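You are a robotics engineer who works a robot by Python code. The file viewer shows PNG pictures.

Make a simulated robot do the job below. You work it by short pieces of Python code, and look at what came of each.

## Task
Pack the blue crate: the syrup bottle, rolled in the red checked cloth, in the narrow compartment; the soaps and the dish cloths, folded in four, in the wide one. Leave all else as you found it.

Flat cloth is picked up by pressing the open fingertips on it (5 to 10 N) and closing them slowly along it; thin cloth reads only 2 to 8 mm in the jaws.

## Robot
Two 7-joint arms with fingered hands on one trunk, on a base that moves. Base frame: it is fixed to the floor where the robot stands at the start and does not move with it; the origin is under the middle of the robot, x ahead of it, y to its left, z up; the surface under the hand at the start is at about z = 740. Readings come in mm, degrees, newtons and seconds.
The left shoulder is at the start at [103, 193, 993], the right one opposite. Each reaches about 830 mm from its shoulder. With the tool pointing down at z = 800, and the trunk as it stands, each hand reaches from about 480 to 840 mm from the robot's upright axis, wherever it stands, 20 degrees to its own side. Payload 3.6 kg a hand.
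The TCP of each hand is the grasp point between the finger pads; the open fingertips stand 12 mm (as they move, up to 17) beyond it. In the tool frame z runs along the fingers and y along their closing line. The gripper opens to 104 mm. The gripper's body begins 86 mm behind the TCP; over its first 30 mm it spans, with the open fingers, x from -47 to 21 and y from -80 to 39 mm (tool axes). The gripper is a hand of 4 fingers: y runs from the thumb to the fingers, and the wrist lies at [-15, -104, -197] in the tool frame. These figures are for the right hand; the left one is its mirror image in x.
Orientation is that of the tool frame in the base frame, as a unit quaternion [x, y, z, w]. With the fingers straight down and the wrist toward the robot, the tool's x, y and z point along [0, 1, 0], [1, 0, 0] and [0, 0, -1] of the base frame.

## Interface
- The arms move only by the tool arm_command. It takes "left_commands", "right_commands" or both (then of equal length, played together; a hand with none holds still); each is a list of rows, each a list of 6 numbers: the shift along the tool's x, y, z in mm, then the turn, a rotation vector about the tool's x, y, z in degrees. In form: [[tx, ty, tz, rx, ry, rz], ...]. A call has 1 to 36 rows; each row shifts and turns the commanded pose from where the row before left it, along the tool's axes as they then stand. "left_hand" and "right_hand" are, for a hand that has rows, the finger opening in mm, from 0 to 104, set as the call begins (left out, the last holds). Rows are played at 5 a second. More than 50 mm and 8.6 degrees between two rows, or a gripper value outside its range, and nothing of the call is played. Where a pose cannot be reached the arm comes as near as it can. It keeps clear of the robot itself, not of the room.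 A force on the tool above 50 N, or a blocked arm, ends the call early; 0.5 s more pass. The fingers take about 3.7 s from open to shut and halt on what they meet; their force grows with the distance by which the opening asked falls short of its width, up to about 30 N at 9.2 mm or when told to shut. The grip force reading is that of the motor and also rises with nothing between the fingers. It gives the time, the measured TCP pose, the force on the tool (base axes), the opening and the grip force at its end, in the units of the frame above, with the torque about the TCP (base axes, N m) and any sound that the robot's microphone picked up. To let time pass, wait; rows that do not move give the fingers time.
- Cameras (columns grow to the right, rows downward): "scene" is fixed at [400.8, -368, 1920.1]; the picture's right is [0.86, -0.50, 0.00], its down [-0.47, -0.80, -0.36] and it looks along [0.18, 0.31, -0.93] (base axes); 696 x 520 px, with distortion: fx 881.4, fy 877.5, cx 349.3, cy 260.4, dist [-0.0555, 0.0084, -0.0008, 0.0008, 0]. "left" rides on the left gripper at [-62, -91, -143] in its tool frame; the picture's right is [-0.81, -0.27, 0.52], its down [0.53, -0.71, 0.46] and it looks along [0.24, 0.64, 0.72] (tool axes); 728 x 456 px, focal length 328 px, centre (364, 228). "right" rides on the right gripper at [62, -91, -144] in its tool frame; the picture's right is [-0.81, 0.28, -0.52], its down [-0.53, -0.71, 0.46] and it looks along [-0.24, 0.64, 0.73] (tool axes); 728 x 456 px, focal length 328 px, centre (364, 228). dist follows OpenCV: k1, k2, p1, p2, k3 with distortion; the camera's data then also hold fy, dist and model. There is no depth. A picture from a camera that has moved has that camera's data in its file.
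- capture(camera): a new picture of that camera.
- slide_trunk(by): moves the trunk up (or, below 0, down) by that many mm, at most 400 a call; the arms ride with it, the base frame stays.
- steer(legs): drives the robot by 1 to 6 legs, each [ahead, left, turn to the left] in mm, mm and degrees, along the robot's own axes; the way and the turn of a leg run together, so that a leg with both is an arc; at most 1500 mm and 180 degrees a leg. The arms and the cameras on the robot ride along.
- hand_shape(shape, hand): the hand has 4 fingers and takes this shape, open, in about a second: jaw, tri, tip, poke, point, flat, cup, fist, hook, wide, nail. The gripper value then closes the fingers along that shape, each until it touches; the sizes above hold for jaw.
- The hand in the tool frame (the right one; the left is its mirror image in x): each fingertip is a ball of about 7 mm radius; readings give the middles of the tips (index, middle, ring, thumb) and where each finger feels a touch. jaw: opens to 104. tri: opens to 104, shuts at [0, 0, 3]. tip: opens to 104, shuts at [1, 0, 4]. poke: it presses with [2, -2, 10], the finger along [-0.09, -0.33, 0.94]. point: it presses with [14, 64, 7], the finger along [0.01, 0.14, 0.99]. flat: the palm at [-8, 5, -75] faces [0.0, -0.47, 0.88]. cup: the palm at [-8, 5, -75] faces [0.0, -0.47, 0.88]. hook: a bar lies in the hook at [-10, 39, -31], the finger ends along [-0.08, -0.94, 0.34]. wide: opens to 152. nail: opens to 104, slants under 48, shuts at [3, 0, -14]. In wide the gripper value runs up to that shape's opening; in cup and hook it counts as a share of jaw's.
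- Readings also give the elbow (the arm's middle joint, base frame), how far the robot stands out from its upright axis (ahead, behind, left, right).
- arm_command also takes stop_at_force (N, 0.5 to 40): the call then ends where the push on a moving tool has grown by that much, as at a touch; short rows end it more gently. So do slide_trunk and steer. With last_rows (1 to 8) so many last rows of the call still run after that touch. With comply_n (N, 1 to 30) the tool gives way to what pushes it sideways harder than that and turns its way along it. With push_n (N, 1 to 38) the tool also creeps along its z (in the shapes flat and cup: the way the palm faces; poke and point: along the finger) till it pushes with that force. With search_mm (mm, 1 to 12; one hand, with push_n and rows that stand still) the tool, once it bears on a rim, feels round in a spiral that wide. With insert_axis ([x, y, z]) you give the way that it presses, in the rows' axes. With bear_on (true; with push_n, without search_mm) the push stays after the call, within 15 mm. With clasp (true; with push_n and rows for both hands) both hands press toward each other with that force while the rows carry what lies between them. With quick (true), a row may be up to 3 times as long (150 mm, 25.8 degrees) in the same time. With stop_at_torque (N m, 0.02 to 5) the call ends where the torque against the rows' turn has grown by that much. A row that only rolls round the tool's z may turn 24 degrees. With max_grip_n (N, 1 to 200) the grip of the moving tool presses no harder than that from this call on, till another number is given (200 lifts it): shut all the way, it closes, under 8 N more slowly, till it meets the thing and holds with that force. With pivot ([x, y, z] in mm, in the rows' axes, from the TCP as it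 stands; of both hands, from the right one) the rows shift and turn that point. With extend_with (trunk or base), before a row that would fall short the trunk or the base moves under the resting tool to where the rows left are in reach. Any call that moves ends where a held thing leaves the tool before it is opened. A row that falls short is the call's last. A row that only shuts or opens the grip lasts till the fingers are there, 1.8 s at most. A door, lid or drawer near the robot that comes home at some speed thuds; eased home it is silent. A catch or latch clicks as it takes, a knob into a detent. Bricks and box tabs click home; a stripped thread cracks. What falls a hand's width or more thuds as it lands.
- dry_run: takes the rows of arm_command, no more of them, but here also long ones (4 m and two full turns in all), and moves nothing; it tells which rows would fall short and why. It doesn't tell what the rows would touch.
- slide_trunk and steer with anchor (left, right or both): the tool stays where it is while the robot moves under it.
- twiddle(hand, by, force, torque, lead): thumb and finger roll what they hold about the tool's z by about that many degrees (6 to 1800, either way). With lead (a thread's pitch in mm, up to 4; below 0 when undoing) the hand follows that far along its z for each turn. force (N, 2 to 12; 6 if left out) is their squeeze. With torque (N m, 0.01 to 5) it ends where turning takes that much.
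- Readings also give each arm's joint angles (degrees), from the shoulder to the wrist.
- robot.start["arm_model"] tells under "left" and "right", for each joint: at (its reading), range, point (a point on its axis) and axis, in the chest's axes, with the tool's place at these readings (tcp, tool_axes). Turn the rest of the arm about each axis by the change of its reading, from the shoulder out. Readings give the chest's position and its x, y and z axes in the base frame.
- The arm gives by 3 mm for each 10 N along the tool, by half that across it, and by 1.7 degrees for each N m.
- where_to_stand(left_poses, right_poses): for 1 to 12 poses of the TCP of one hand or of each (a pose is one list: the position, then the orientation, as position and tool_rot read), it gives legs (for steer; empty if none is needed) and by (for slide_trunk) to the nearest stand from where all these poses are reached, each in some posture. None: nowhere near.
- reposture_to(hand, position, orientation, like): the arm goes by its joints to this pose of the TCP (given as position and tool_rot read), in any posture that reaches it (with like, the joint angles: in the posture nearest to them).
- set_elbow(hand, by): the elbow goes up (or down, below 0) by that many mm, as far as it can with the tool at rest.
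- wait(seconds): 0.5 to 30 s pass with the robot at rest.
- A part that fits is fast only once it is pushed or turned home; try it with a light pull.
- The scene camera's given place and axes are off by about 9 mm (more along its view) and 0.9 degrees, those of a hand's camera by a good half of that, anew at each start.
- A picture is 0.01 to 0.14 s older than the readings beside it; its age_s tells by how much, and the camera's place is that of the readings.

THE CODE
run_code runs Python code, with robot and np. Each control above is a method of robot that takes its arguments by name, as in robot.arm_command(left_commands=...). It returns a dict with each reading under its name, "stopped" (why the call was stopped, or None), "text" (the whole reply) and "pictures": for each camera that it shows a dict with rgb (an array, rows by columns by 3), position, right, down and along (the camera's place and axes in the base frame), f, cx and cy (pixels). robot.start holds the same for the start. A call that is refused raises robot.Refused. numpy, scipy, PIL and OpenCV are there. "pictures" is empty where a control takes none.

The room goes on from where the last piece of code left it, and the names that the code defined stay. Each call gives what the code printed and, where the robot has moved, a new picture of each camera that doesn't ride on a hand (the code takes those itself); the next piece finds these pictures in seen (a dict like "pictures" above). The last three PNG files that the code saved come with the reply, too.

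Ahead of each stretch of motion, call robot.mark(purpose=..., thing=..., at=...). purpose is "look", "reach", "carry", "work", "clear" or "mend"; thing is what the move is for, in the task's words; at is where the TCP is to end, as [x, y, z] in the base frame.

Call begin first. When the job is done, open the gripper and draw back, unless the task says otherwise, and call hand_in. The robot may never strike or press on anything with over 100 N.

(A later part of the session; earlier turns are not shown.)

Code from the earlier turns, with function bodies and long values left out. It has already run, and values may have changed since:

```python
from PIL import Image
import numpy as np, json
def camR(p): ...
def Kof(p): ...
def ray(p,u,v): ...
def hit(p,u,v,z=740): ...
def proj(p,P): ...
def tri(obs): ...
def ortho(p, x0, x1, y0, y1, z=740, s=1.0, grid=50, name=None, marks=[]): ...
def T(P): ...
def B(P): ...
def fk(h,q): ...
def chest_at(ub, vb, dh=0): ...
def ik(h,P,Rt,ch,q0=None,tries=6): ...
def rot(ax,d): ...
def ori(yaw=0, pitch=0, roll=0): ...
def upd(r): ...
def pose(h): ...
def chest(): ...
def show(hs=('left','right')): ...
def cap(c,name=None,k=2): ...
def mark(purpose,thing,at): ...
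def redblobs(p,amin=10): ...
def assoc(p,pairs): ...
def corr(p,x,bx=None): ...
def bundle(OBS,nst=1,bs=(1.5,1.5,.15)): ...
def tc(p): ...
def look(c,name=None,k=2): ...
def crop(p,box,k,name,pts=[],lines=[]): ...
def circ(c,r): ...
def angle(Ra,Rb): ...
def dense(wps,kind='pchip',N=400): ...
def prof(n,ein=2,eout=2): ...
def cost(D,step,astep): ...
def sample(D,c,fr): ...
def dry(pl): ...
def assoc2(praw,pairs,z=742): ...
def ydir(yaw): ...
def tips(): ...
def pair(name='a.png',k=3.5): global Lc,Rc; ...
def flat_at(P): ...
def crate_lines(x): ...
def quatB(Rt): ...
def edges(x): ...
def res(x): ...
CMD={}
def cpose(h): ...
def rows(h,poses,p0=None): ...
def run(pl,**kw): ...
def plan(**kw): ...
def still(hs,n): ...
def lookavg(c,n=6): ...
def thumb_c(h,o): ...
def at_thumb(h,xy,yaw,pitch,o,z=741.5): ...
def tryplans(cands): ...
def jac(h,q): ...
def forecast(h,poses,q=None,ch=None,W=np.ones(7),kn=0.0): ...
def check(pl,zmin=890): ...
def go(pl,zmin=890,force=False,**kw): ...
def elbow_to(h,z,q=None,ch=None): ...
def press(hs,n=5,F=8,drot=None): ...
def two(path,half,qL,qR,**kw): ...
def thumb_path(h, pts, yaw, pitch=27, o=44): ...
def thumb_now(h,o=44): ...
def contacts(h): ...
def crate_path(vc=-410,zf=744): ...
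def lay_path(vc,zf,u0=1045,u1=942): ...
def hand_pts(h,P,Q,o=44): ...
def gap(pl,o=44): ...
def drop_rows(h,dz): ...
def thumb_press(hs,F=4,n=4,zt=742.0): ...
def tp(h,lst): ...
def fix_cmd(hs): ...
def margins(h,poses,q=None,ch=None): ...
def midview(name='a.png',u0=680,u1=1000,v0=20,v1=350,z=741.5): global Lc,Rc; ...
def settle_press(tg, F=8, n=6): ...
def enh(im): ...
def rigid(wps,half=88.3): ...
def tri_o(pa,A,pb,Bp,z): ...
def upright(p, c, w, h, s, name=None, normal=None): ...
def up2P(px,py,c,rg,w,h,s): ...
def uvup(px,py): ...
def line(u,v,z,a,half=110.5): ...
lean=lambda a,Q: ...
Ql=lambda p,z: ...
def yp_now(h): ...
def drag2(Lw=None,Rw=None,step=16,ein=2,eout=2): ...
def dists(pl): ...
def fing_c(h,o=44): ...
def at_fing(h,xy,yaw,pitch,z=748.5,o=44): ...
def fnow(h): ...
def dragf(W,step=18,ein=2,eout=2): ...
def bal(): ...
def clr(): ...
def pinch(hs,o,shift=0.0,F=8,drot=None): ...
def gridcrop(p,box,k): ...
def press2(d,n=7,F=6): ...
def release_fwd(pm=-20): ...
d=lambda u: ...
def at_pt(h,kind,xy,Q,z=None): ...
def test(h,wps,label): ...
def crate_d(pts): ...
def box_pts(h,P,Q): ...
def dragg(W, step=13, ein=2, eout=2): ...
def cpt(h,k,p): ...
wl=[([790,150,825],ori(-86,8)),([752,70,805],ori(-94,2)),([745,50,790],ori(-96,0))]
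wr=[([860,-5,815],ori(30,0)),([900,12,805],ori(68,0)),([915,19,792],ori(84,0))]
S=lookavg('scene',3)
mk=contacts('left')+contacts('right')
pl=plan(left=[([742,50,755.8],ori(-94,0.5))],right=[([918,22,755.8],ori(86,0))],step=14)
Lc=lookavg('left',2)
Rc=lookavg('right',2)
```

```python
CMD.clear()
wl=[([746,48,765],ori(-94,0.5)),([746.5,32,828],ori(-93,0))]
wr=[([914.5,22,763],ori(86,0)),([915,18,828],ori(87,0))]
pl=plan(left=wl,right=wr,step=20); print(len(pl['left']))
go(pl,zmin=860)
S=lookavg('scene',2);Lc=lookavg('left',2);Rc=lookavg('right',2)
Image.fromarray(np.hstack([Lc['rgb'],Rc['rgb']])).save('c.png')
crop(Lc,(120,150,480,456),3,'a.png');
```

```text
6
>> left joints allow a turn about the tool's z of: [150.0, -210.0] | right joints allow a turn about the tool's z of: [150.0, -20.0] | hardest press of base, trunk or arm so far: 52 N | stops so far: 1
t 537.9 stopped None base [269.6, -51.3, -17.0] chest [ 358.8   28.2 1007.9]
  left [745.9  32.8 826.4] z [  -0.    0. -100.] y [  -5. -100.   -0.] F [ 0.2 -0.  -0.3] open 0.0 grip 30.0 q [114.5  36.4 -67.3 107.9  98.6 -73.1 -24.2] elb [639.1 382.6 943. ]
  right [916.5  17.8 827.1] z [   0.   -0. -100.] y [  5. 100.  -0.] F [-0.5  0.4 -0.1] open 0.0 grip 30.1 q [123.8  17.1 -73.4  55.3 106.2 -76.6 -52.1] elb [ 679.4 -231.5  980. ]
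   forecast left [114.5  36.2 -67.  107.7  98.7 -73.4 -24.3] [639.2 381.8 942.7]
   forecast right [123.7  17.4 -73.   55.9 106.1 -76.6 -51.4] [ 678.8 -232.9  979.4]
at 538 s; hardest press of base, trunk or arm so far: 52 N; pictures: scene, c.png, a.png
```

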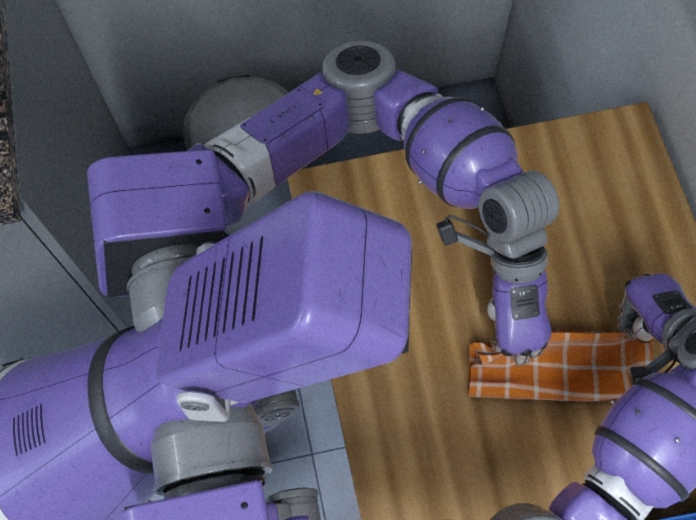

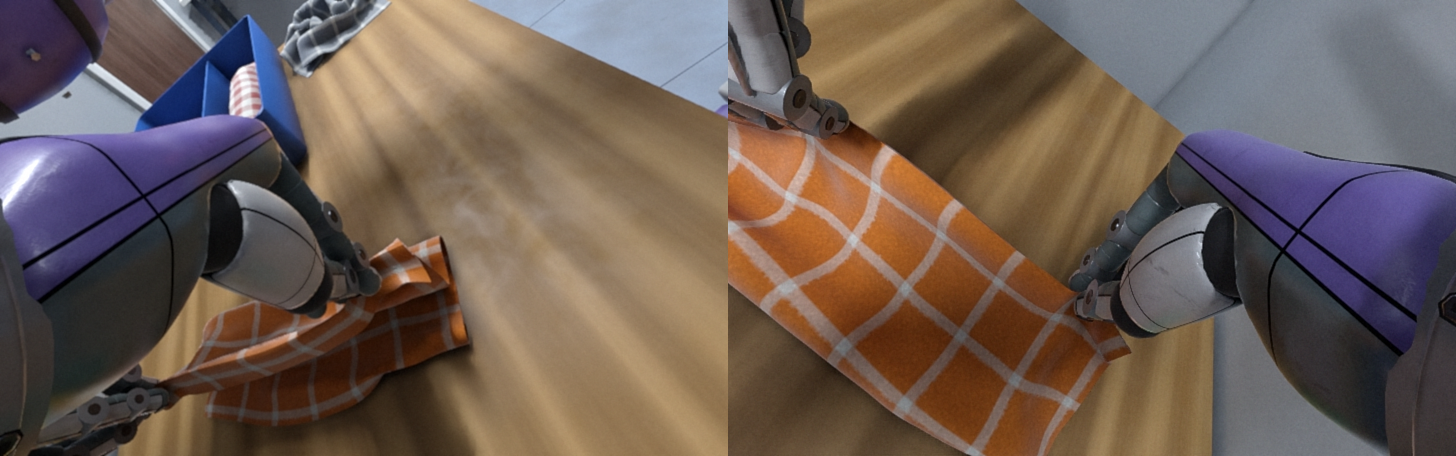

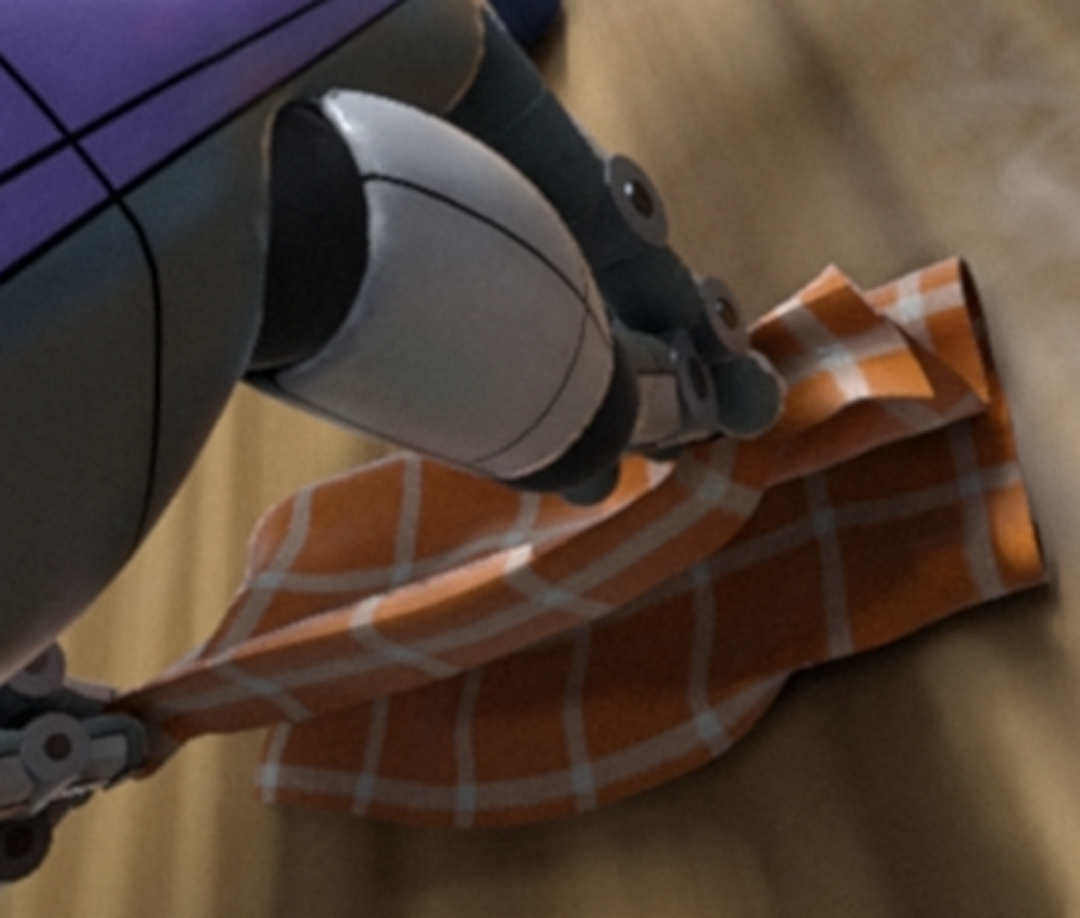

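```python
wl=[([742,50,910],ori(-91,0)),([738,78,1003],ori(-90,4))]
wr=[([912.5,45,910],ori(87,4)),([909,78,1003],ori(86,10))]
pl=plan(left=wl,right=wr,step=32); print(len(pl['left']),[round(np.linalg.norm(a[0]-b[0]),1) for a,b in zip(pl['left'],pl['right'])])
mark('mend','orange dish cloth',pl['right'][-1][0])
go(pl,zmin=860)
S=lookavg('scene',1);Lc=lookavg('left',1);Rc=lookavg('right',1)
Image.fromarray(np.hstack([Lc['rgb'],Rc['rgb']])).save('c.png')
```

```text
8 [np.float64(169.3), np.float64(169.7), np.float64(170.3), np.float64(170.7), np.float64(170.9), np.float64(171.1), np.float64(171.0), np.float64(171.0)]
>> left joints allow a turn about the tool's z of: [100.0, -150.0] | right joints allow a turn about the tool's z of: [150.0, -10.0] | hardest press of base, trunk or arm so far: 52 N | stops so far: 1
t 540.1 stopped None base [269.6, -51.3, -17.0] chest [ 359.3   28.1 1006. ]
  left [ 737.6   78.  1001.9] z [  -1.   -7. -100.] y [   1. -100.    7.] F [ 0.2 -0.  -0.6] open 0.0 grip 30.4 q [131.6  39.5 -56.4 101.2 116.3 -86.1 -19.1] elb [ 631.9  399.2 1025. ]
  right [ 909.3   77.7 1002.1] z [  2.  17. -99.] y [ 6. 98. 17.] F [-1.   0.1 -0.1] open 0.0 grip 30.3 q [138.7   7.4 -65.1  41.7 112.6 -83.8 -46.9] elb [ 679.4 -180.2 1063. ]
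   forecast left [130.7  39.2 -55.4 101.2 115.8 -86.5 -19.3] [ 632.7  397.7 1023.3]
   forecast right [138.6   7.8 -65.9  42.2 113.4 -83.1 -46.5] [ 678.7 -182.2 1064.2]
at 540 s; hardest press of base, trunk or arm so far: 52 N; pictures: scene, c.png
```

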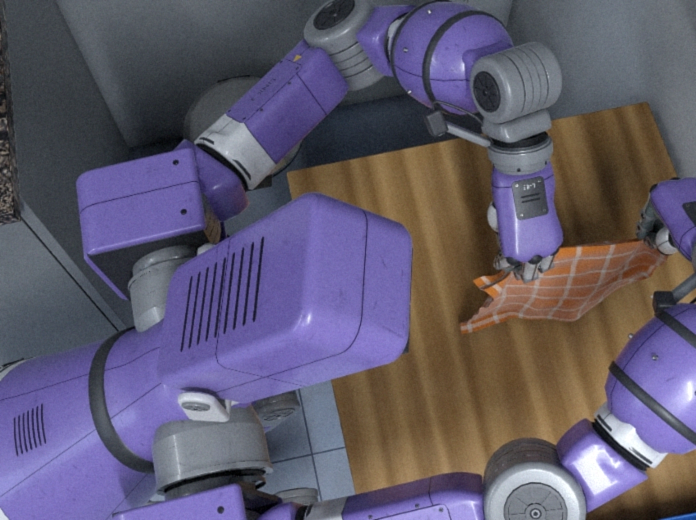

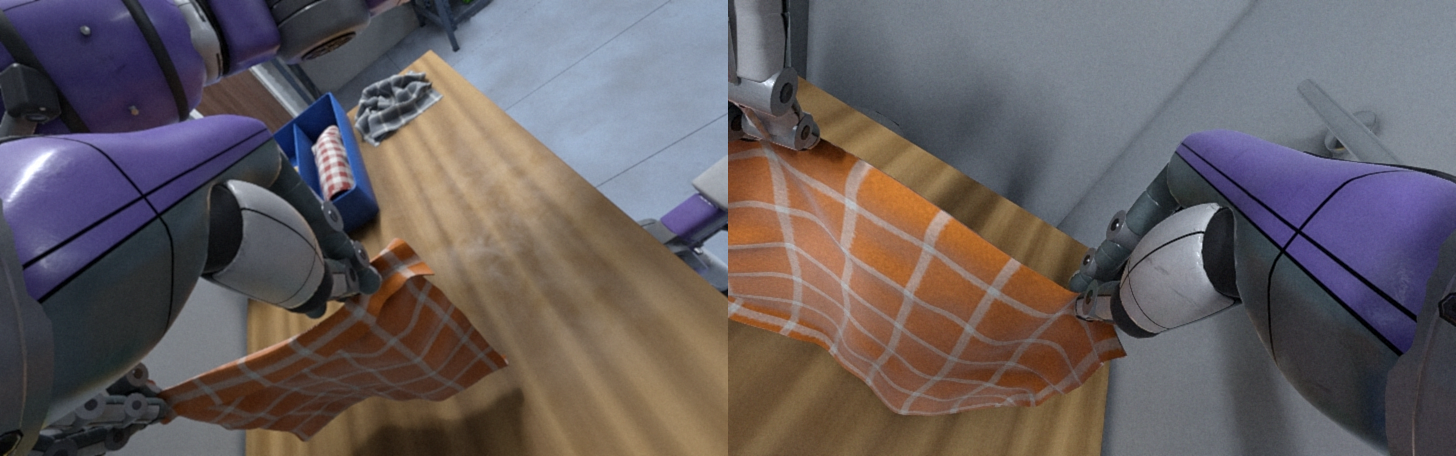

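```python
print(tri([(Lc,507,363),(S,461,328)]))
pts=[(62,990),(20,958),(-30,912),(-80,860)]
wl=[([738,v,z],ori(-90,3)) for v,z in pts]; wr=[([909,v,z],ori(87,6)) for v,z in pts]
pl=plan(left=wl,right=wr,step=22); print(len(pl['left']),[round(crate_d(box_pts('right',*p))) for p in pl['right']][-1])
mark('work','orange dish cloth',pl['right'][-1][0])
go(pl,zmin=860)
S=lookavg('scene',2);Lc=lookavg('left',2);Rc=lookavg('right',2)
Image.fromarray(np.hstack([Lc['rgb'],Rc['rgb']])).save('c.png')
Image.fromarray(np.hstack([ortho(S,670,1000,-130,130,z=741,s=2.5),ortho(Lc,670,1000,-130,130,z=741,s=2.5)])).save('b.png')
```

```text
(array([712.7,  82.2, 763.6]), [array([ 0.2, -0.1]), array([ 0.2, -0. ])])
12 120
>> left joints allow a turn about the tool's z of: [150.0, -190.0] | right joints allow a turn about the tool's z of: [200.0, -30.0] | hardest press of base, trunk or arm so far: 52 N | stops so far: 1
t 543.6 stopped None base [269.6, -51.3, -17.0] chest [ 358.7   28.2 1007.9]
  left [738.3 -79.7 858.7] z [  -0.   -5. -100.] y [   0. -100.    5.] F [ 0.3  0.1 -0.2] open 0.0 grip 29.7 q [120.8  20.3 -71.1 101.7  93.1 -67.9 -10. ] elb [677.5 301.3 966. ]
  right [910.9 -80.7 859.5] z [  1.  10. -99.] y [ 5. 99. 10.] F [-0.7  0.2  0.1] open 0.0 grip 29.9 q [122.8  30.9 -67.8  59.9 112.9 -81.9 -59.3] elb [ 654.2 -303.   980. ]
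   forecast left [121.8  20.4 -71.6 101.8  93.9 -67.5 -10. ] [677.8 301.6 968.7]
   forecast right [122.4  30.9 -66.2  60.6 111.8 -82.6 -58. ] [ 654.2 -303.6  976.4]
at 544 s; hardest press of base, trunk or arm so far: 52 N; pictures: scene, c.png, b.png
```

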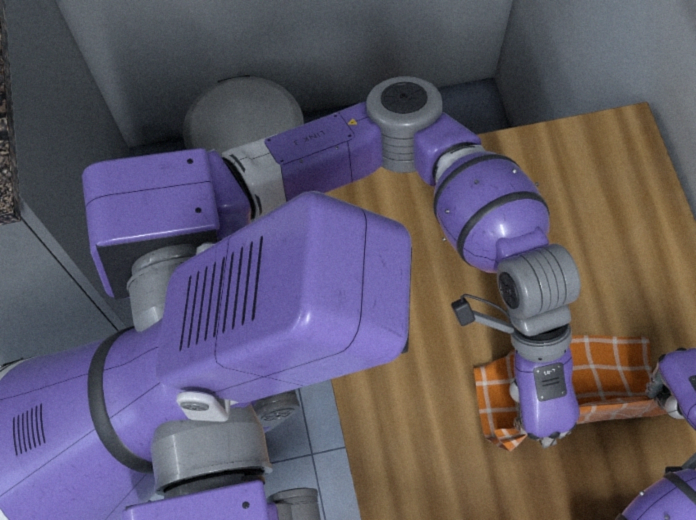

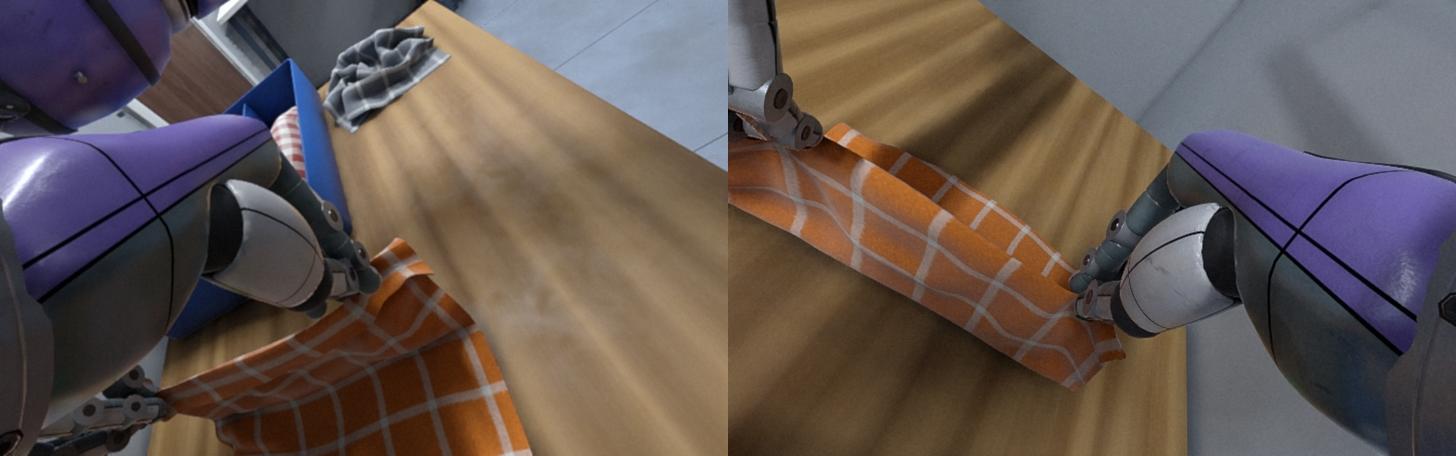

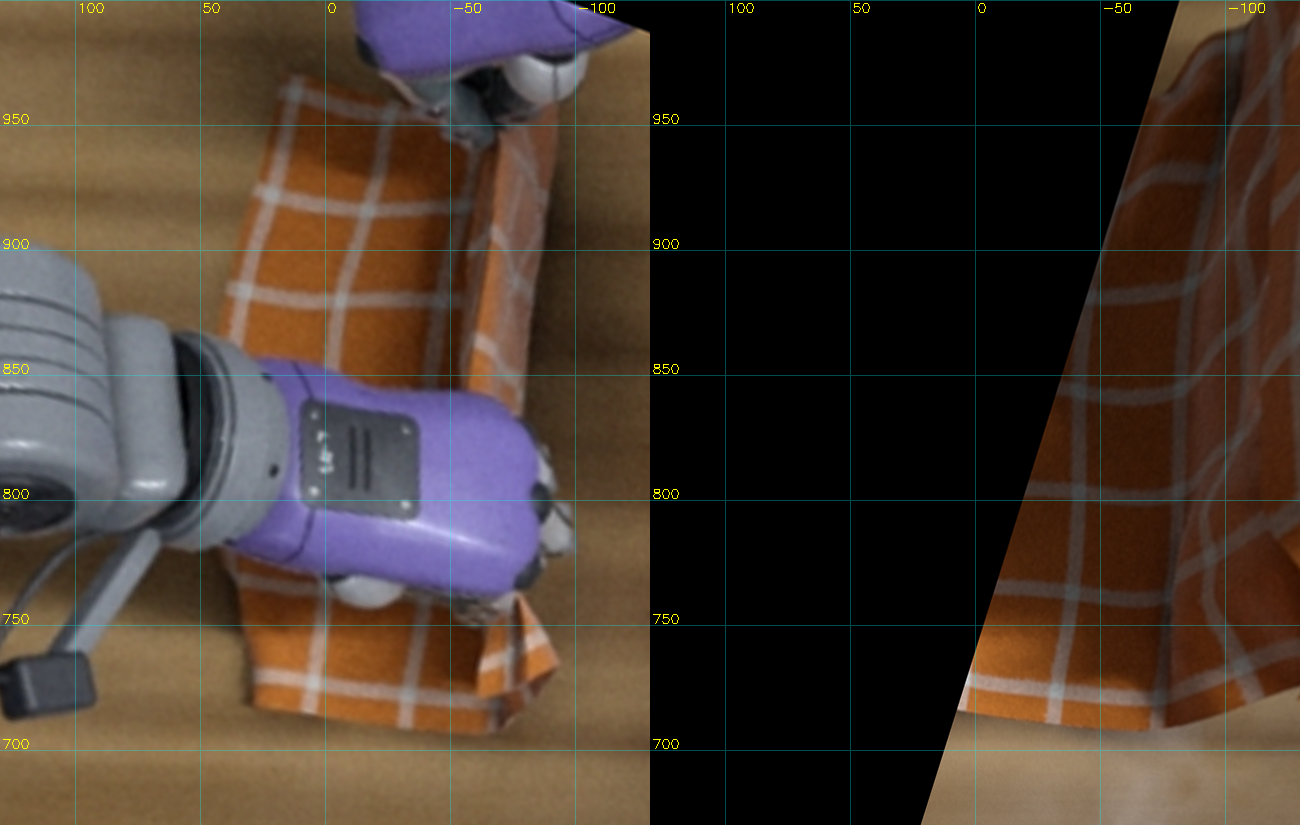

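```python
wl=[([725,-105,935],ori(-90,6)),([712,-140,1000],ori(-90,8))]
wr=[([896,-105,935],ori(87,10)),([883,-140,1000],ori(87,14))]
wl3=[([711,-118,962],ori(-90,6)),([711,-35,872],ori(-90,0)),([711,45,805],ori(-90,-8)),([711,84,790],ori(-90,-13)),([711,79,770],ori(-90,-15)),([711,72,759],ori(-90,-15))]
wr3=[([882,-118,962],ori(87,14)),([882,-35,872],ori(86,14)),([882,45,805],ori(86,15)),([882,84,790],ori(86,16)),([882,79,770],ori(86,17)),([882,72,759],ori(86,17))]
pl=plan(left=wl,right=wr,step=28); print(len(pl['left']))
mark('mend','orange dish cloth',pl['right'][-1][0])
go(pl,zmin=860)
S=lookavg('scene',1);Lc=lookavg('left',1);Rc=lookavg('right',1)
Image.fromarray(np.hstack([Lc['rgb'],Rc['rgb']])).save('c.png')
```

```text
8
>> left joints allow a turn about the tool's z of: [80.0, -150.0] | right joints allow a turn about the tool's z of: [200.0, -20.0] | hardest press of base, trunk or arm so far: 52 N | stops so far: 1
t 545.6 stopped None base [269.5, -51.3, -17.0] chest [ 358.8   28.  1007.2]
  left [ 712.7 -139.8  998.9] z [ -0. -13. -99.] y [  0. -99.  13.] F [ 0.1  0.1 -0.6] open 0.0 grip 29.7 q [135.4   9.3 -63.9  91.7 101.5 -72.1  -3. ] elb [ 683.7  243.5 1046. ]
  right [ 883.6 -140.2  999.3] z [  1.  24. -97.] y [ 5. 97. 24.] F [-0.9  0.2 -0.2] open 0.0 grip 29.7 q [134.1  36.5 -61.9  55.  122.3 -94.9 -57.1] elb [ 636.4 -330.4 1036. ]
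   forecast left [134.7   9.1 -63.1  92.  100.7 -72.5  -2.9] [ 684.3  242.5 1044.2]
   forecast right [133.6  36.5 -61.   55.4 121.8 -94.9 -56.6] [ 635.7 -331.2 1034.8]
at 546 s; hardest press of base, trunk or arm so far: 52 N; pictures: scene, c.png
```

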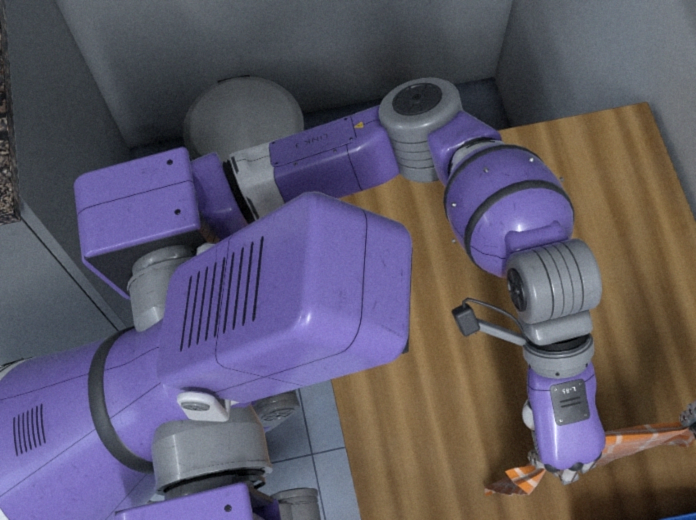

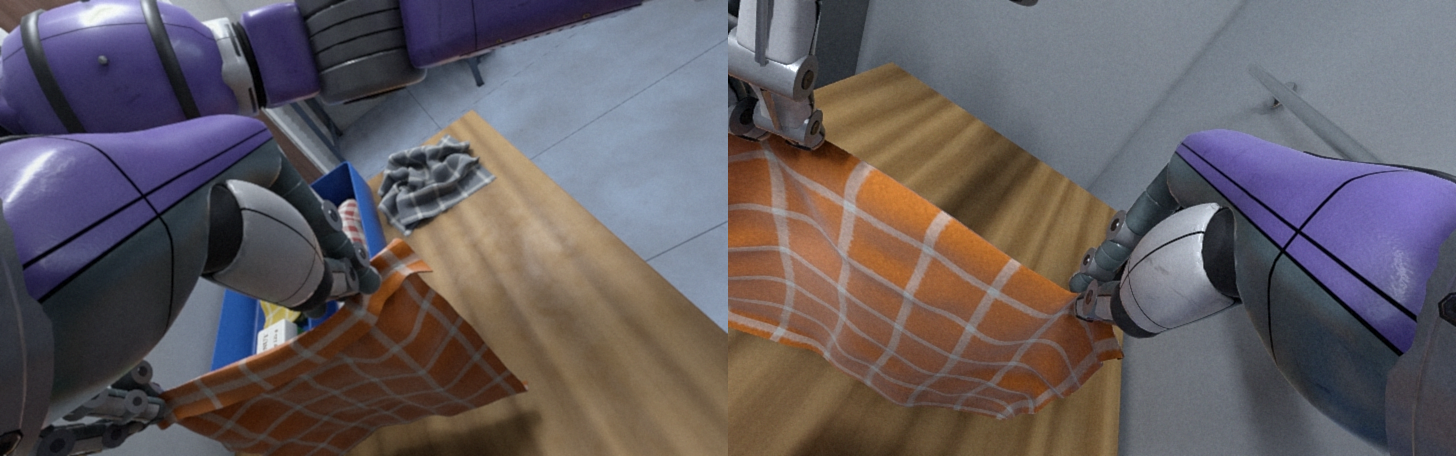

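```python
wl3=[([711,-112,972],ori(-90,6)),([711,-25,880],ori(-90,0)),([711,55,808],ori(-90,-8)),([711,95,790],ori(-90,-13)),([711,91,770],ori(-90,-15)),([711,85,759],ori(-90,-15))]
wr3=[([882,-112,972],ori(87,14)),([882,-25,880],ori(86,14)),([882,55,808],ori(86,15)),([882,95,790],ori(86,16)),([882,91,770],ori(86,17)),([882,85,759],ori(86,17))]
pl=plan(left=wl3,right=wr3,step=27); print(len(pl['left']))
mark('work','orange dish cloth',pl['right'][-1][0])
go(pl,zmin=860)
S=lookavg('scene',2);Lc=lookavg('left',2);Rc=lookavg('right',2)
Image.fromarray(np.hstack([Lc['rgb'],Rc['rgb']])).save('c.png')
ortho(S,630,1000,-190,170,z=742,s=2.5,name='b.png');
```

```text
16
>> left joints allow a turn about the tool's z of: [170.0, -160.0] | right joints allow a turn about the tool's z of: [190.0, -40.0] | hardest press of base, trunk or arm so far: 52 N | stops so far: 1
t 549.7 stopped None base [269.6, -51.3, -17.0] chest [ 359.    28.1 1006.7]
  left [710.5  85.3 758.9] z [ -0.  26. -96.] y [  0. -96. -26.] F [ 0.8 -0.4  2.4] open 0.0 grip 29.6 q [115.7  41.3 -78.6 117.6  88.7 -76.  -14.6] elb [625.4 403.5 945. ]
  right [883.3  84.4 758.6] z [  3.  29. -96.] y [ 7. 95. 29.] F [-1.4  0.5  0.4] open 0.0 grip 30.0 q [109.   21.4 -70.8  69.7 109.5 -56.  -53.5] elb [ 660.1 -254.1  904. ]
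   forecast left [115.4  41.4 -78.4 117.6  88.6 -75.8 -15.2] [624.6 404.  944.6]
   forecast right [109.   21.3 -70.8  69.4 109.6 -56.4 -53.2] [ 660.1 -253.8  905.1]
at 550 s; hardest press of base, trunk or arm so far: 52 N; pictures: scene, c.png, b.png
```

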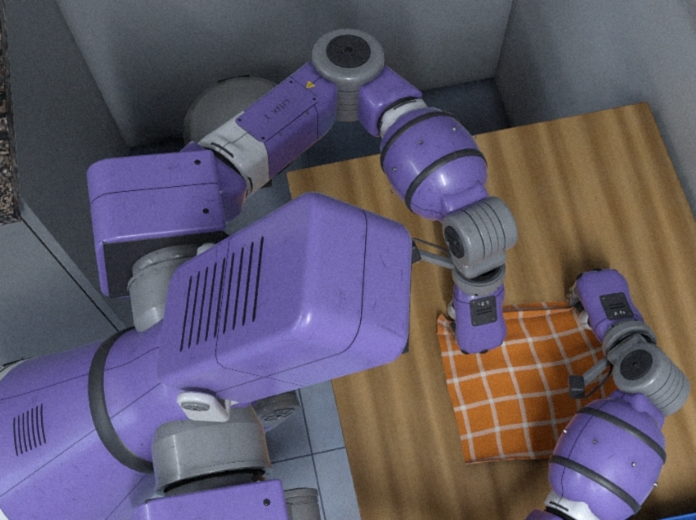

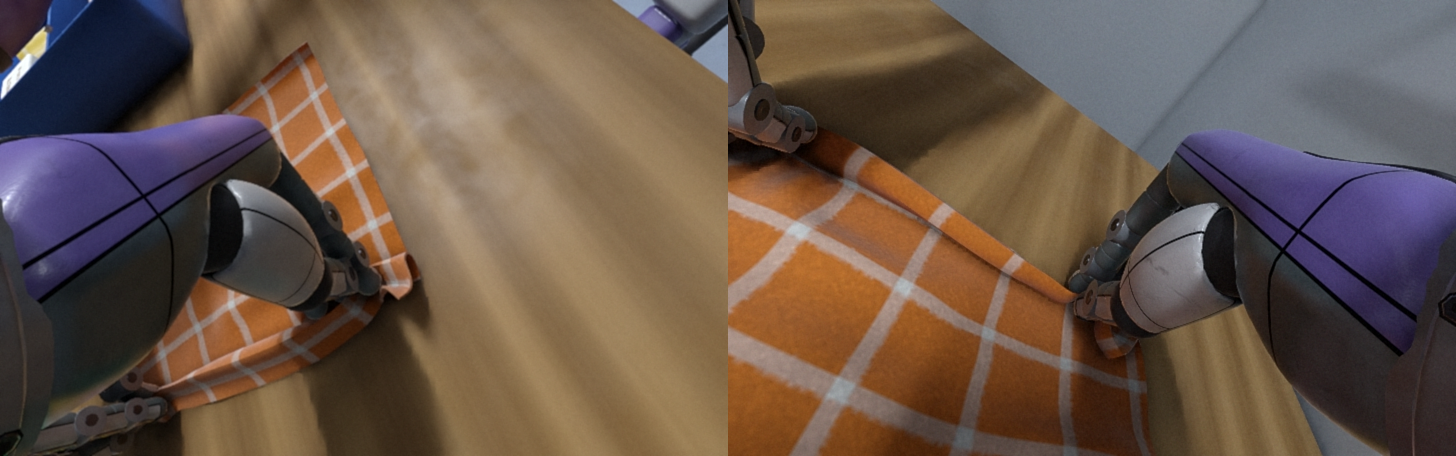

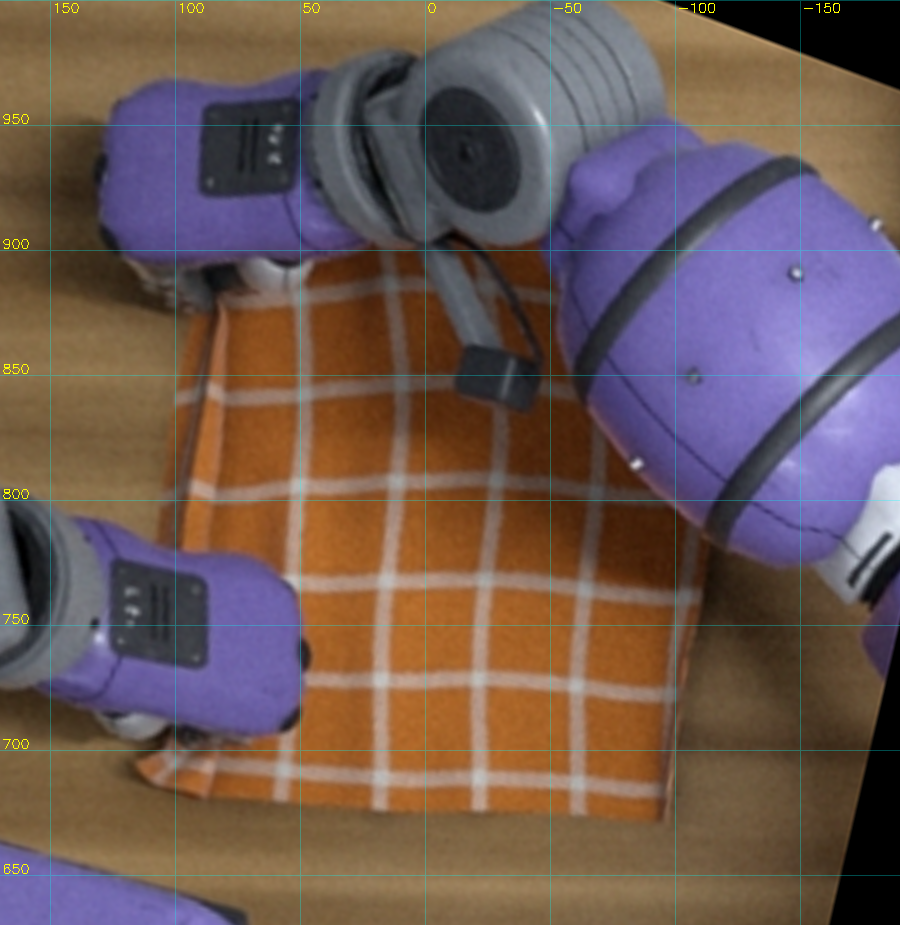

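```python
wl=[([711,87,763],ori(-90,-13)),([711,88,772],ori(-90,-10)),([710,70,795],ori(-89,-4)),([709,28,785],ori(-89,0)),([709,21,766],ori(-89,0.5))]
wr=[([882,87,763],ori(86,14)),([882,88,772],ori(86,11)),([888,68,795],ori(88,5)),([896,23,785],ori(92,0)),([897,16.5,766],ori(93,0))]
pl=plan(left=wl,right=wr,n=13,ein=5)
mark('reach','orange dish cloth',pl['right'][-1][0])
go(pl,zmin=860,lh=28,rh=28)
S=lookavg('scene',2); ortho(S,630,1000,-190,170,z=742,s=2.5,name='b.png')
midview('a.png',650,970,-140,170); tips()
```

```text
>> left joints allow a turn about the tool's z of: [170.0, -160.0] | right joints allow a turn about the tool's z of: [190.0, -20.0] | hardest press of base, trunk or arm so far: 52 N | stops so far: 1
t 552.8 stopped None base [269.6, -51.3, -17.0] chest [ 358.9   28.1 1007.9]
  left [708.   20.9 765. ] z [  -0.   -1. -100.] y [   2. -100.    1.] F [-0.1 -0.1 -0.1] open 27.2 grip 0.1 q [109.   39.5 -74.2 118.1  87.3 -63.3 -14.2] elb [623.3 396.6 918. ]
  right [898.8  15.7 765.2] z [   1.   -0. -100.] y [ -5. 100.  -0.] F [-0.8  0.1  0.1] open 28.3 grip 0.1 q [118.1  19.2 -76.1  59.  107.2 -73.1 -58.9] elb [ 673.1 -241.8  949. ]
   forecast left [110.3  39.7 -75.1 117.9  88.2 -62.6 -14.7] [624.5 396.9 922. ]
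   forecast right [118.4  19.3 -76.4  59.3 107.7 -73.2 -58.4] [ 673.8 -242.5  949.5]
left mid [709.3  21.5 761.5]
right mid [900.6  15.5 761.9]
[[-6.2, 20.7, 3.6], [10.6, 21.5, 4.3], [27.8, 20.9, 0.5], [0.4, -22.2, 3.0]] [[5.4, 21.3, 4.1], [-11.0, 21.6, 4.1], [-27.6, 21.6, -0.2], [-0.7, -22.0, 2.6]]
at 553 s; hardest press of base, trunk or arm so far: 52 N; pictures: scene, b.png, a.png
```

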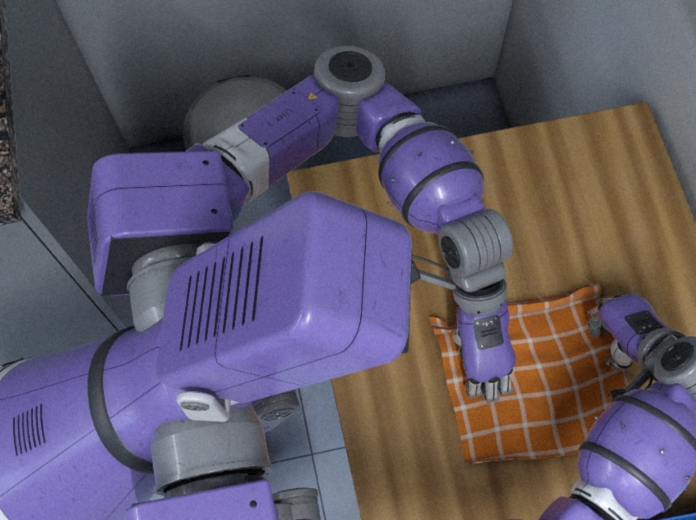

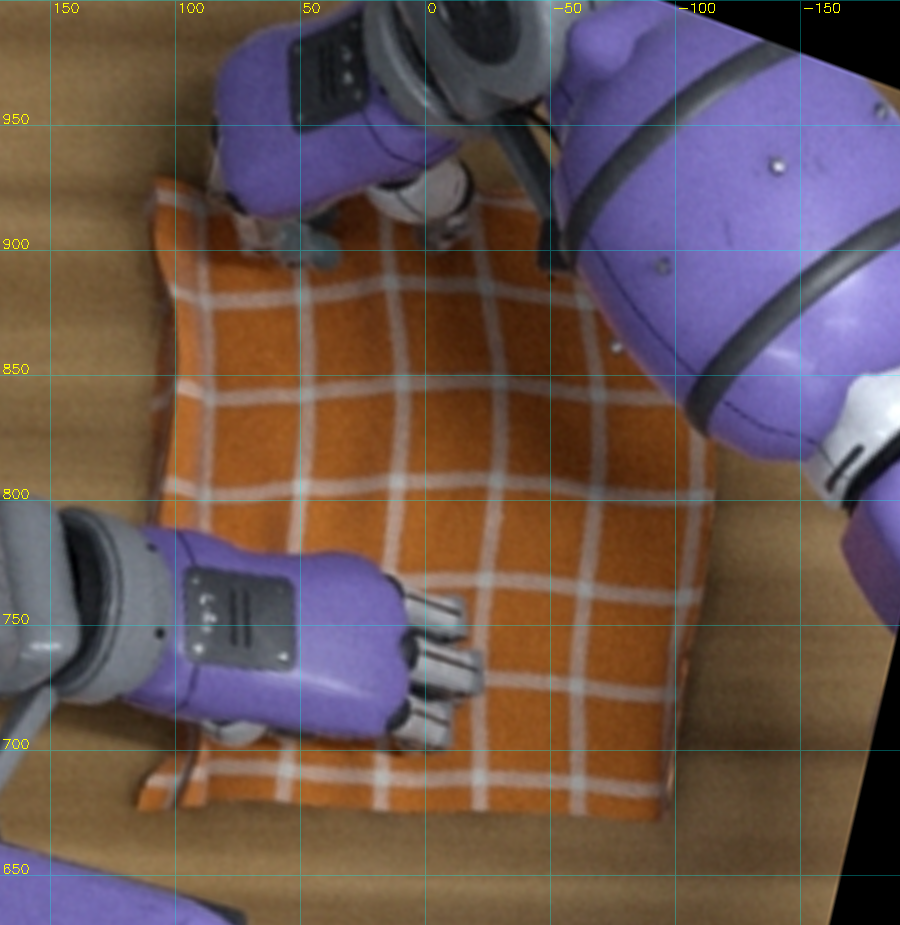

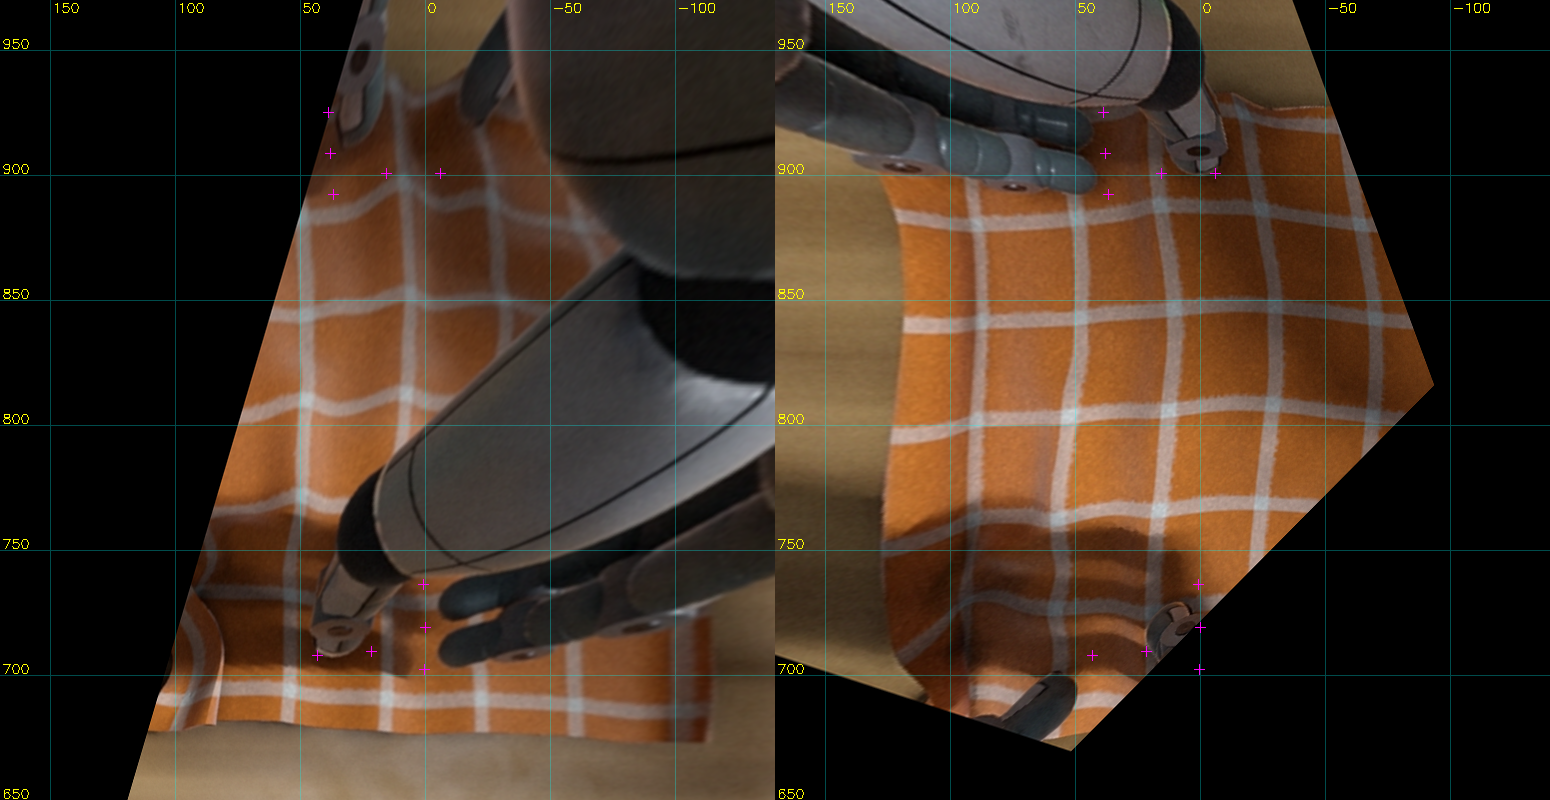

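```python
mark('work','orange dish cloth',[895,17,752])
press2({'left':[1,1,2,0.1],'right':[4,2,2,0.1]},n=7,F=6);
```

```text
t 554.7 stopped None base [269.6, -51.3, -17.0] chest [ 358.    28.2 1008. ]
  left [709.   20.  752.4] z [   0.   -1. -100.] y [   2. -100.    1.] F [0.4 1.  6.5] open 28.7 grip 0.1 q [107.5  39.4 -74.8 117.4  85.9 -62.3 -15.1] elb [621.7 395.  911. ]
  right [894.5  18.4 752.4] z [   1.   -0. -100.] y [ -5. 100.  -0.] F [-0.9 -0.6  7.6] open 28.7 grip 0.1 q [116.5  19.5 -76.1  60.4 106.2 -71.6 -58.6] elb [ 671.5 -243.3  941. ]
[[-6.2, 20.7, 3.6], [10.6, 21.5, 4.3], [27.8, 20.9, 0.5], [0.4, -22.2, 3.0]] [[5.4, 21.3, 4.1], [-11.0, 21.6, 4.1], [-27.6, 21.6, -0.2], [-0.7, -22.0, 2.6]]
left centre of push along y: -13.3 Fz -6.5 [None, None, None, [-2.6, -25.4, 12.1]] 28.7
right centre of push along y: -5.8 Fz -7.6 None 28.7
at 555 s; hardest press of base, trunk or arm so far: 52 N; pictures: scene
```

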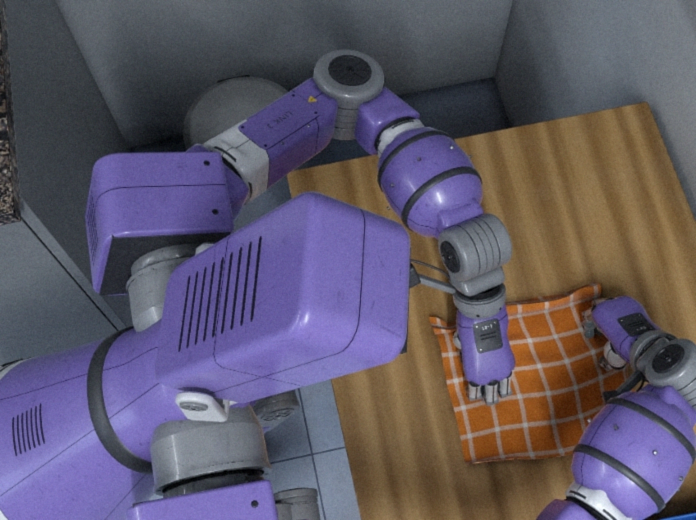

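```python
pinch(['left','right'],28,F=6,drot={'left':0.5,'right':0.2})
S=lookavg('scene',2);Lc=lookavg('left',2);Rc=lookavg('right',2)
Image.fromarray(np.hstack([Lc['rgb'],Rc['rgb']])).save('c.png')
ortho(S,630,1000,-190,170,z=742,s=2.5,name='b.png');
```

```text
t 556.8 stopped None base [269.6, -51.3, -17.0] chest [ 358.2   28.3 1007.9]
  left [709.1  19.4 753.1] z [  -0.    0. -100.] y [   2. -100.   -0.] F [3.2 0.4 6.8] open 0.0 grip 30.2 q [107.9  38.9 -74.9 117.2  85.8 -62.9 -14.6] elb [623.2 393.4 912. ]
  right [894.5  18.3 752.7] z [   1.   -0. -100.] y [ -5. 100.  -0.] F [-2.7 -0.3  4.9] open 0.0 grip 30.3 q [116.6  19.4 -76.1  60.3 106.1 -71.9 -58.5] elb [ 671.5 -243.3  942. ]
[[-6.1, 4.4, 5.4], [12.0, 1.4, 5.9], [28.4, -0.8, 0.9], [0.7, -8.4, 4.4]] [[7.1, 3.1, 4.0], [-6.8, 3.0, 3.9], [-28.7, 0.3, -0.3], [-0.1, -7.1, 3.5]]
at 557 s; hardest press of base, trunk or arm so far: 52 N; pictures: scene, c.png, b.png
```

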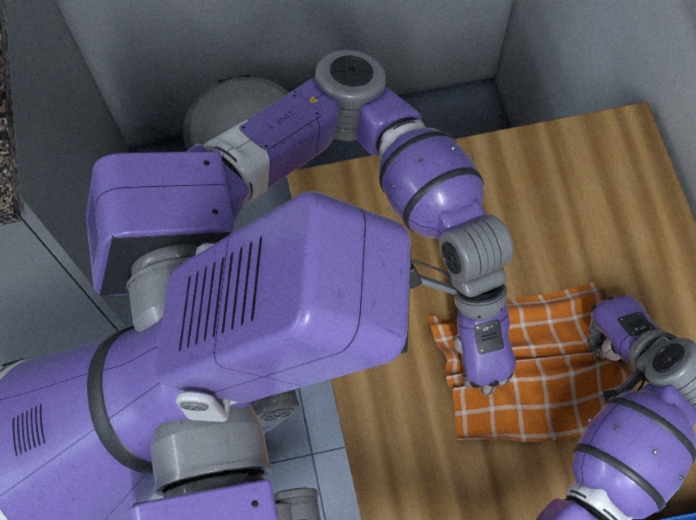

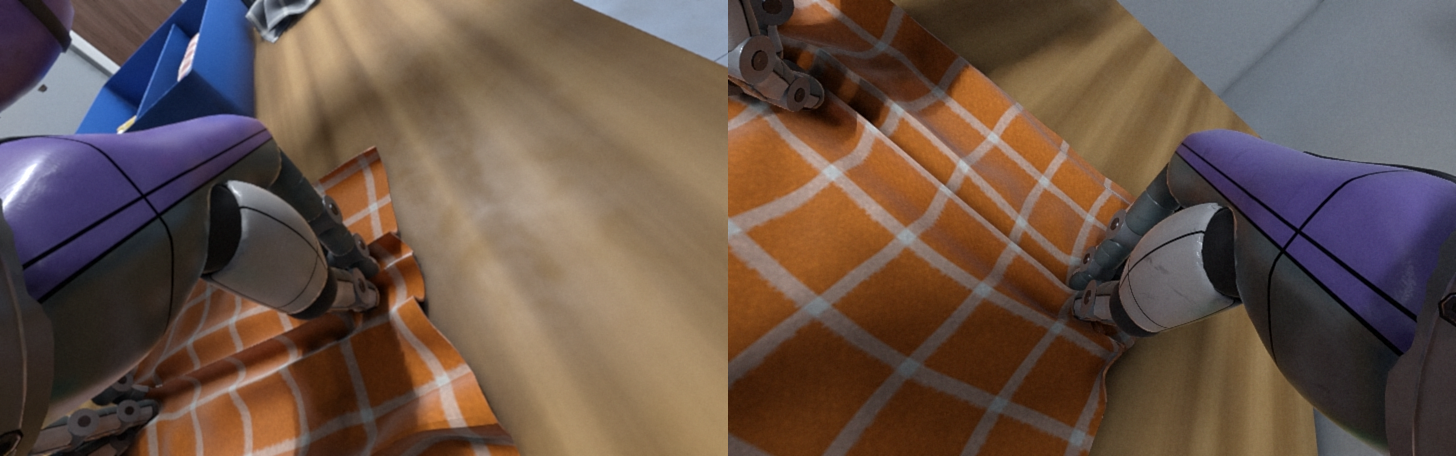

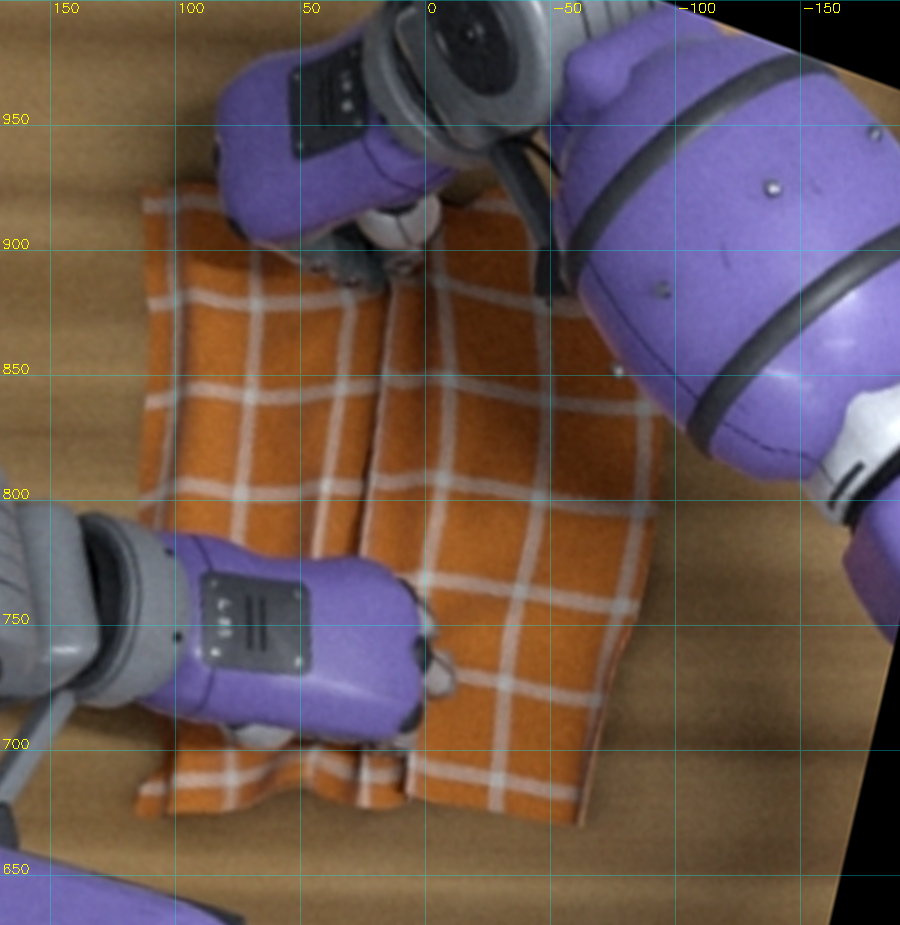

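```python
fix_cmd(['left','right'])
wl=[([711,18,790],ori(-89,0)),([711.5,-5,860],ori(-90,2)),([711.5,-40,897],ori(-90,3))]
wr=[([892.5,17,790],ori(92,0)),([892,-5,860],ori(89,0)),([892,-40,897],ori(88,0))]
pl=plan(left=wl,right=wr,step=22); print(len(pl['left']))
go(pl,zmin=860)
S=lookavg('scene',1);Lc=lookavg('left',2);Rc=lookavg('right',2)
Image.fromarray(np.hstack([Lc['rgb'],Rc['rgb']])).save('c.png')
```

```text
10
>> left joints allow a turn about the tool's z of: [160.0, -190.0] | right joints allow a turn about the tool's z of: [190.0, -30.0] | hardest press of base, trunk or arm so far: 52 N | stops so far: 1
t 559.4 stopped None base [269.6, -51.3, -17.0] chest [ 359.    28.  1007.3]
  left [712.  -39.4 895.7] z [  -1.   -5. -100.] y [   0. -100.    5.] F [ 0.8  0.  -0.5] open 0.0 grip 30.3 q [123.3  26.9 -66.6 109.9  98.  -72.   -6.6] elb [666.7 336.6 981. ]
  right [892.9 -39.7 896.3] z [  -1.   -1. -100.] y [  3. 100.  -1.] F [-1.4  0.3 -0.2] open 0.0 grip 29.8 q [129.5  26.1 -71.4  62.8 110.9 -84.6 -49.7] elb [ 664.6 -278.9 1011. ]
   forecast left [123.4  27.1 -66.9 110.1  98.  -71.3  -6.7] [665.6 337.3 983.2]
   forecast right [129.5  26.9 -71.7  63.9 111.2 -83.6 -49.4] [ 662.6 -282.6 1011.5]
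at 560 s; hardest press of base, trunk or arm so far: 52 N; pictures: scene, c.png
```

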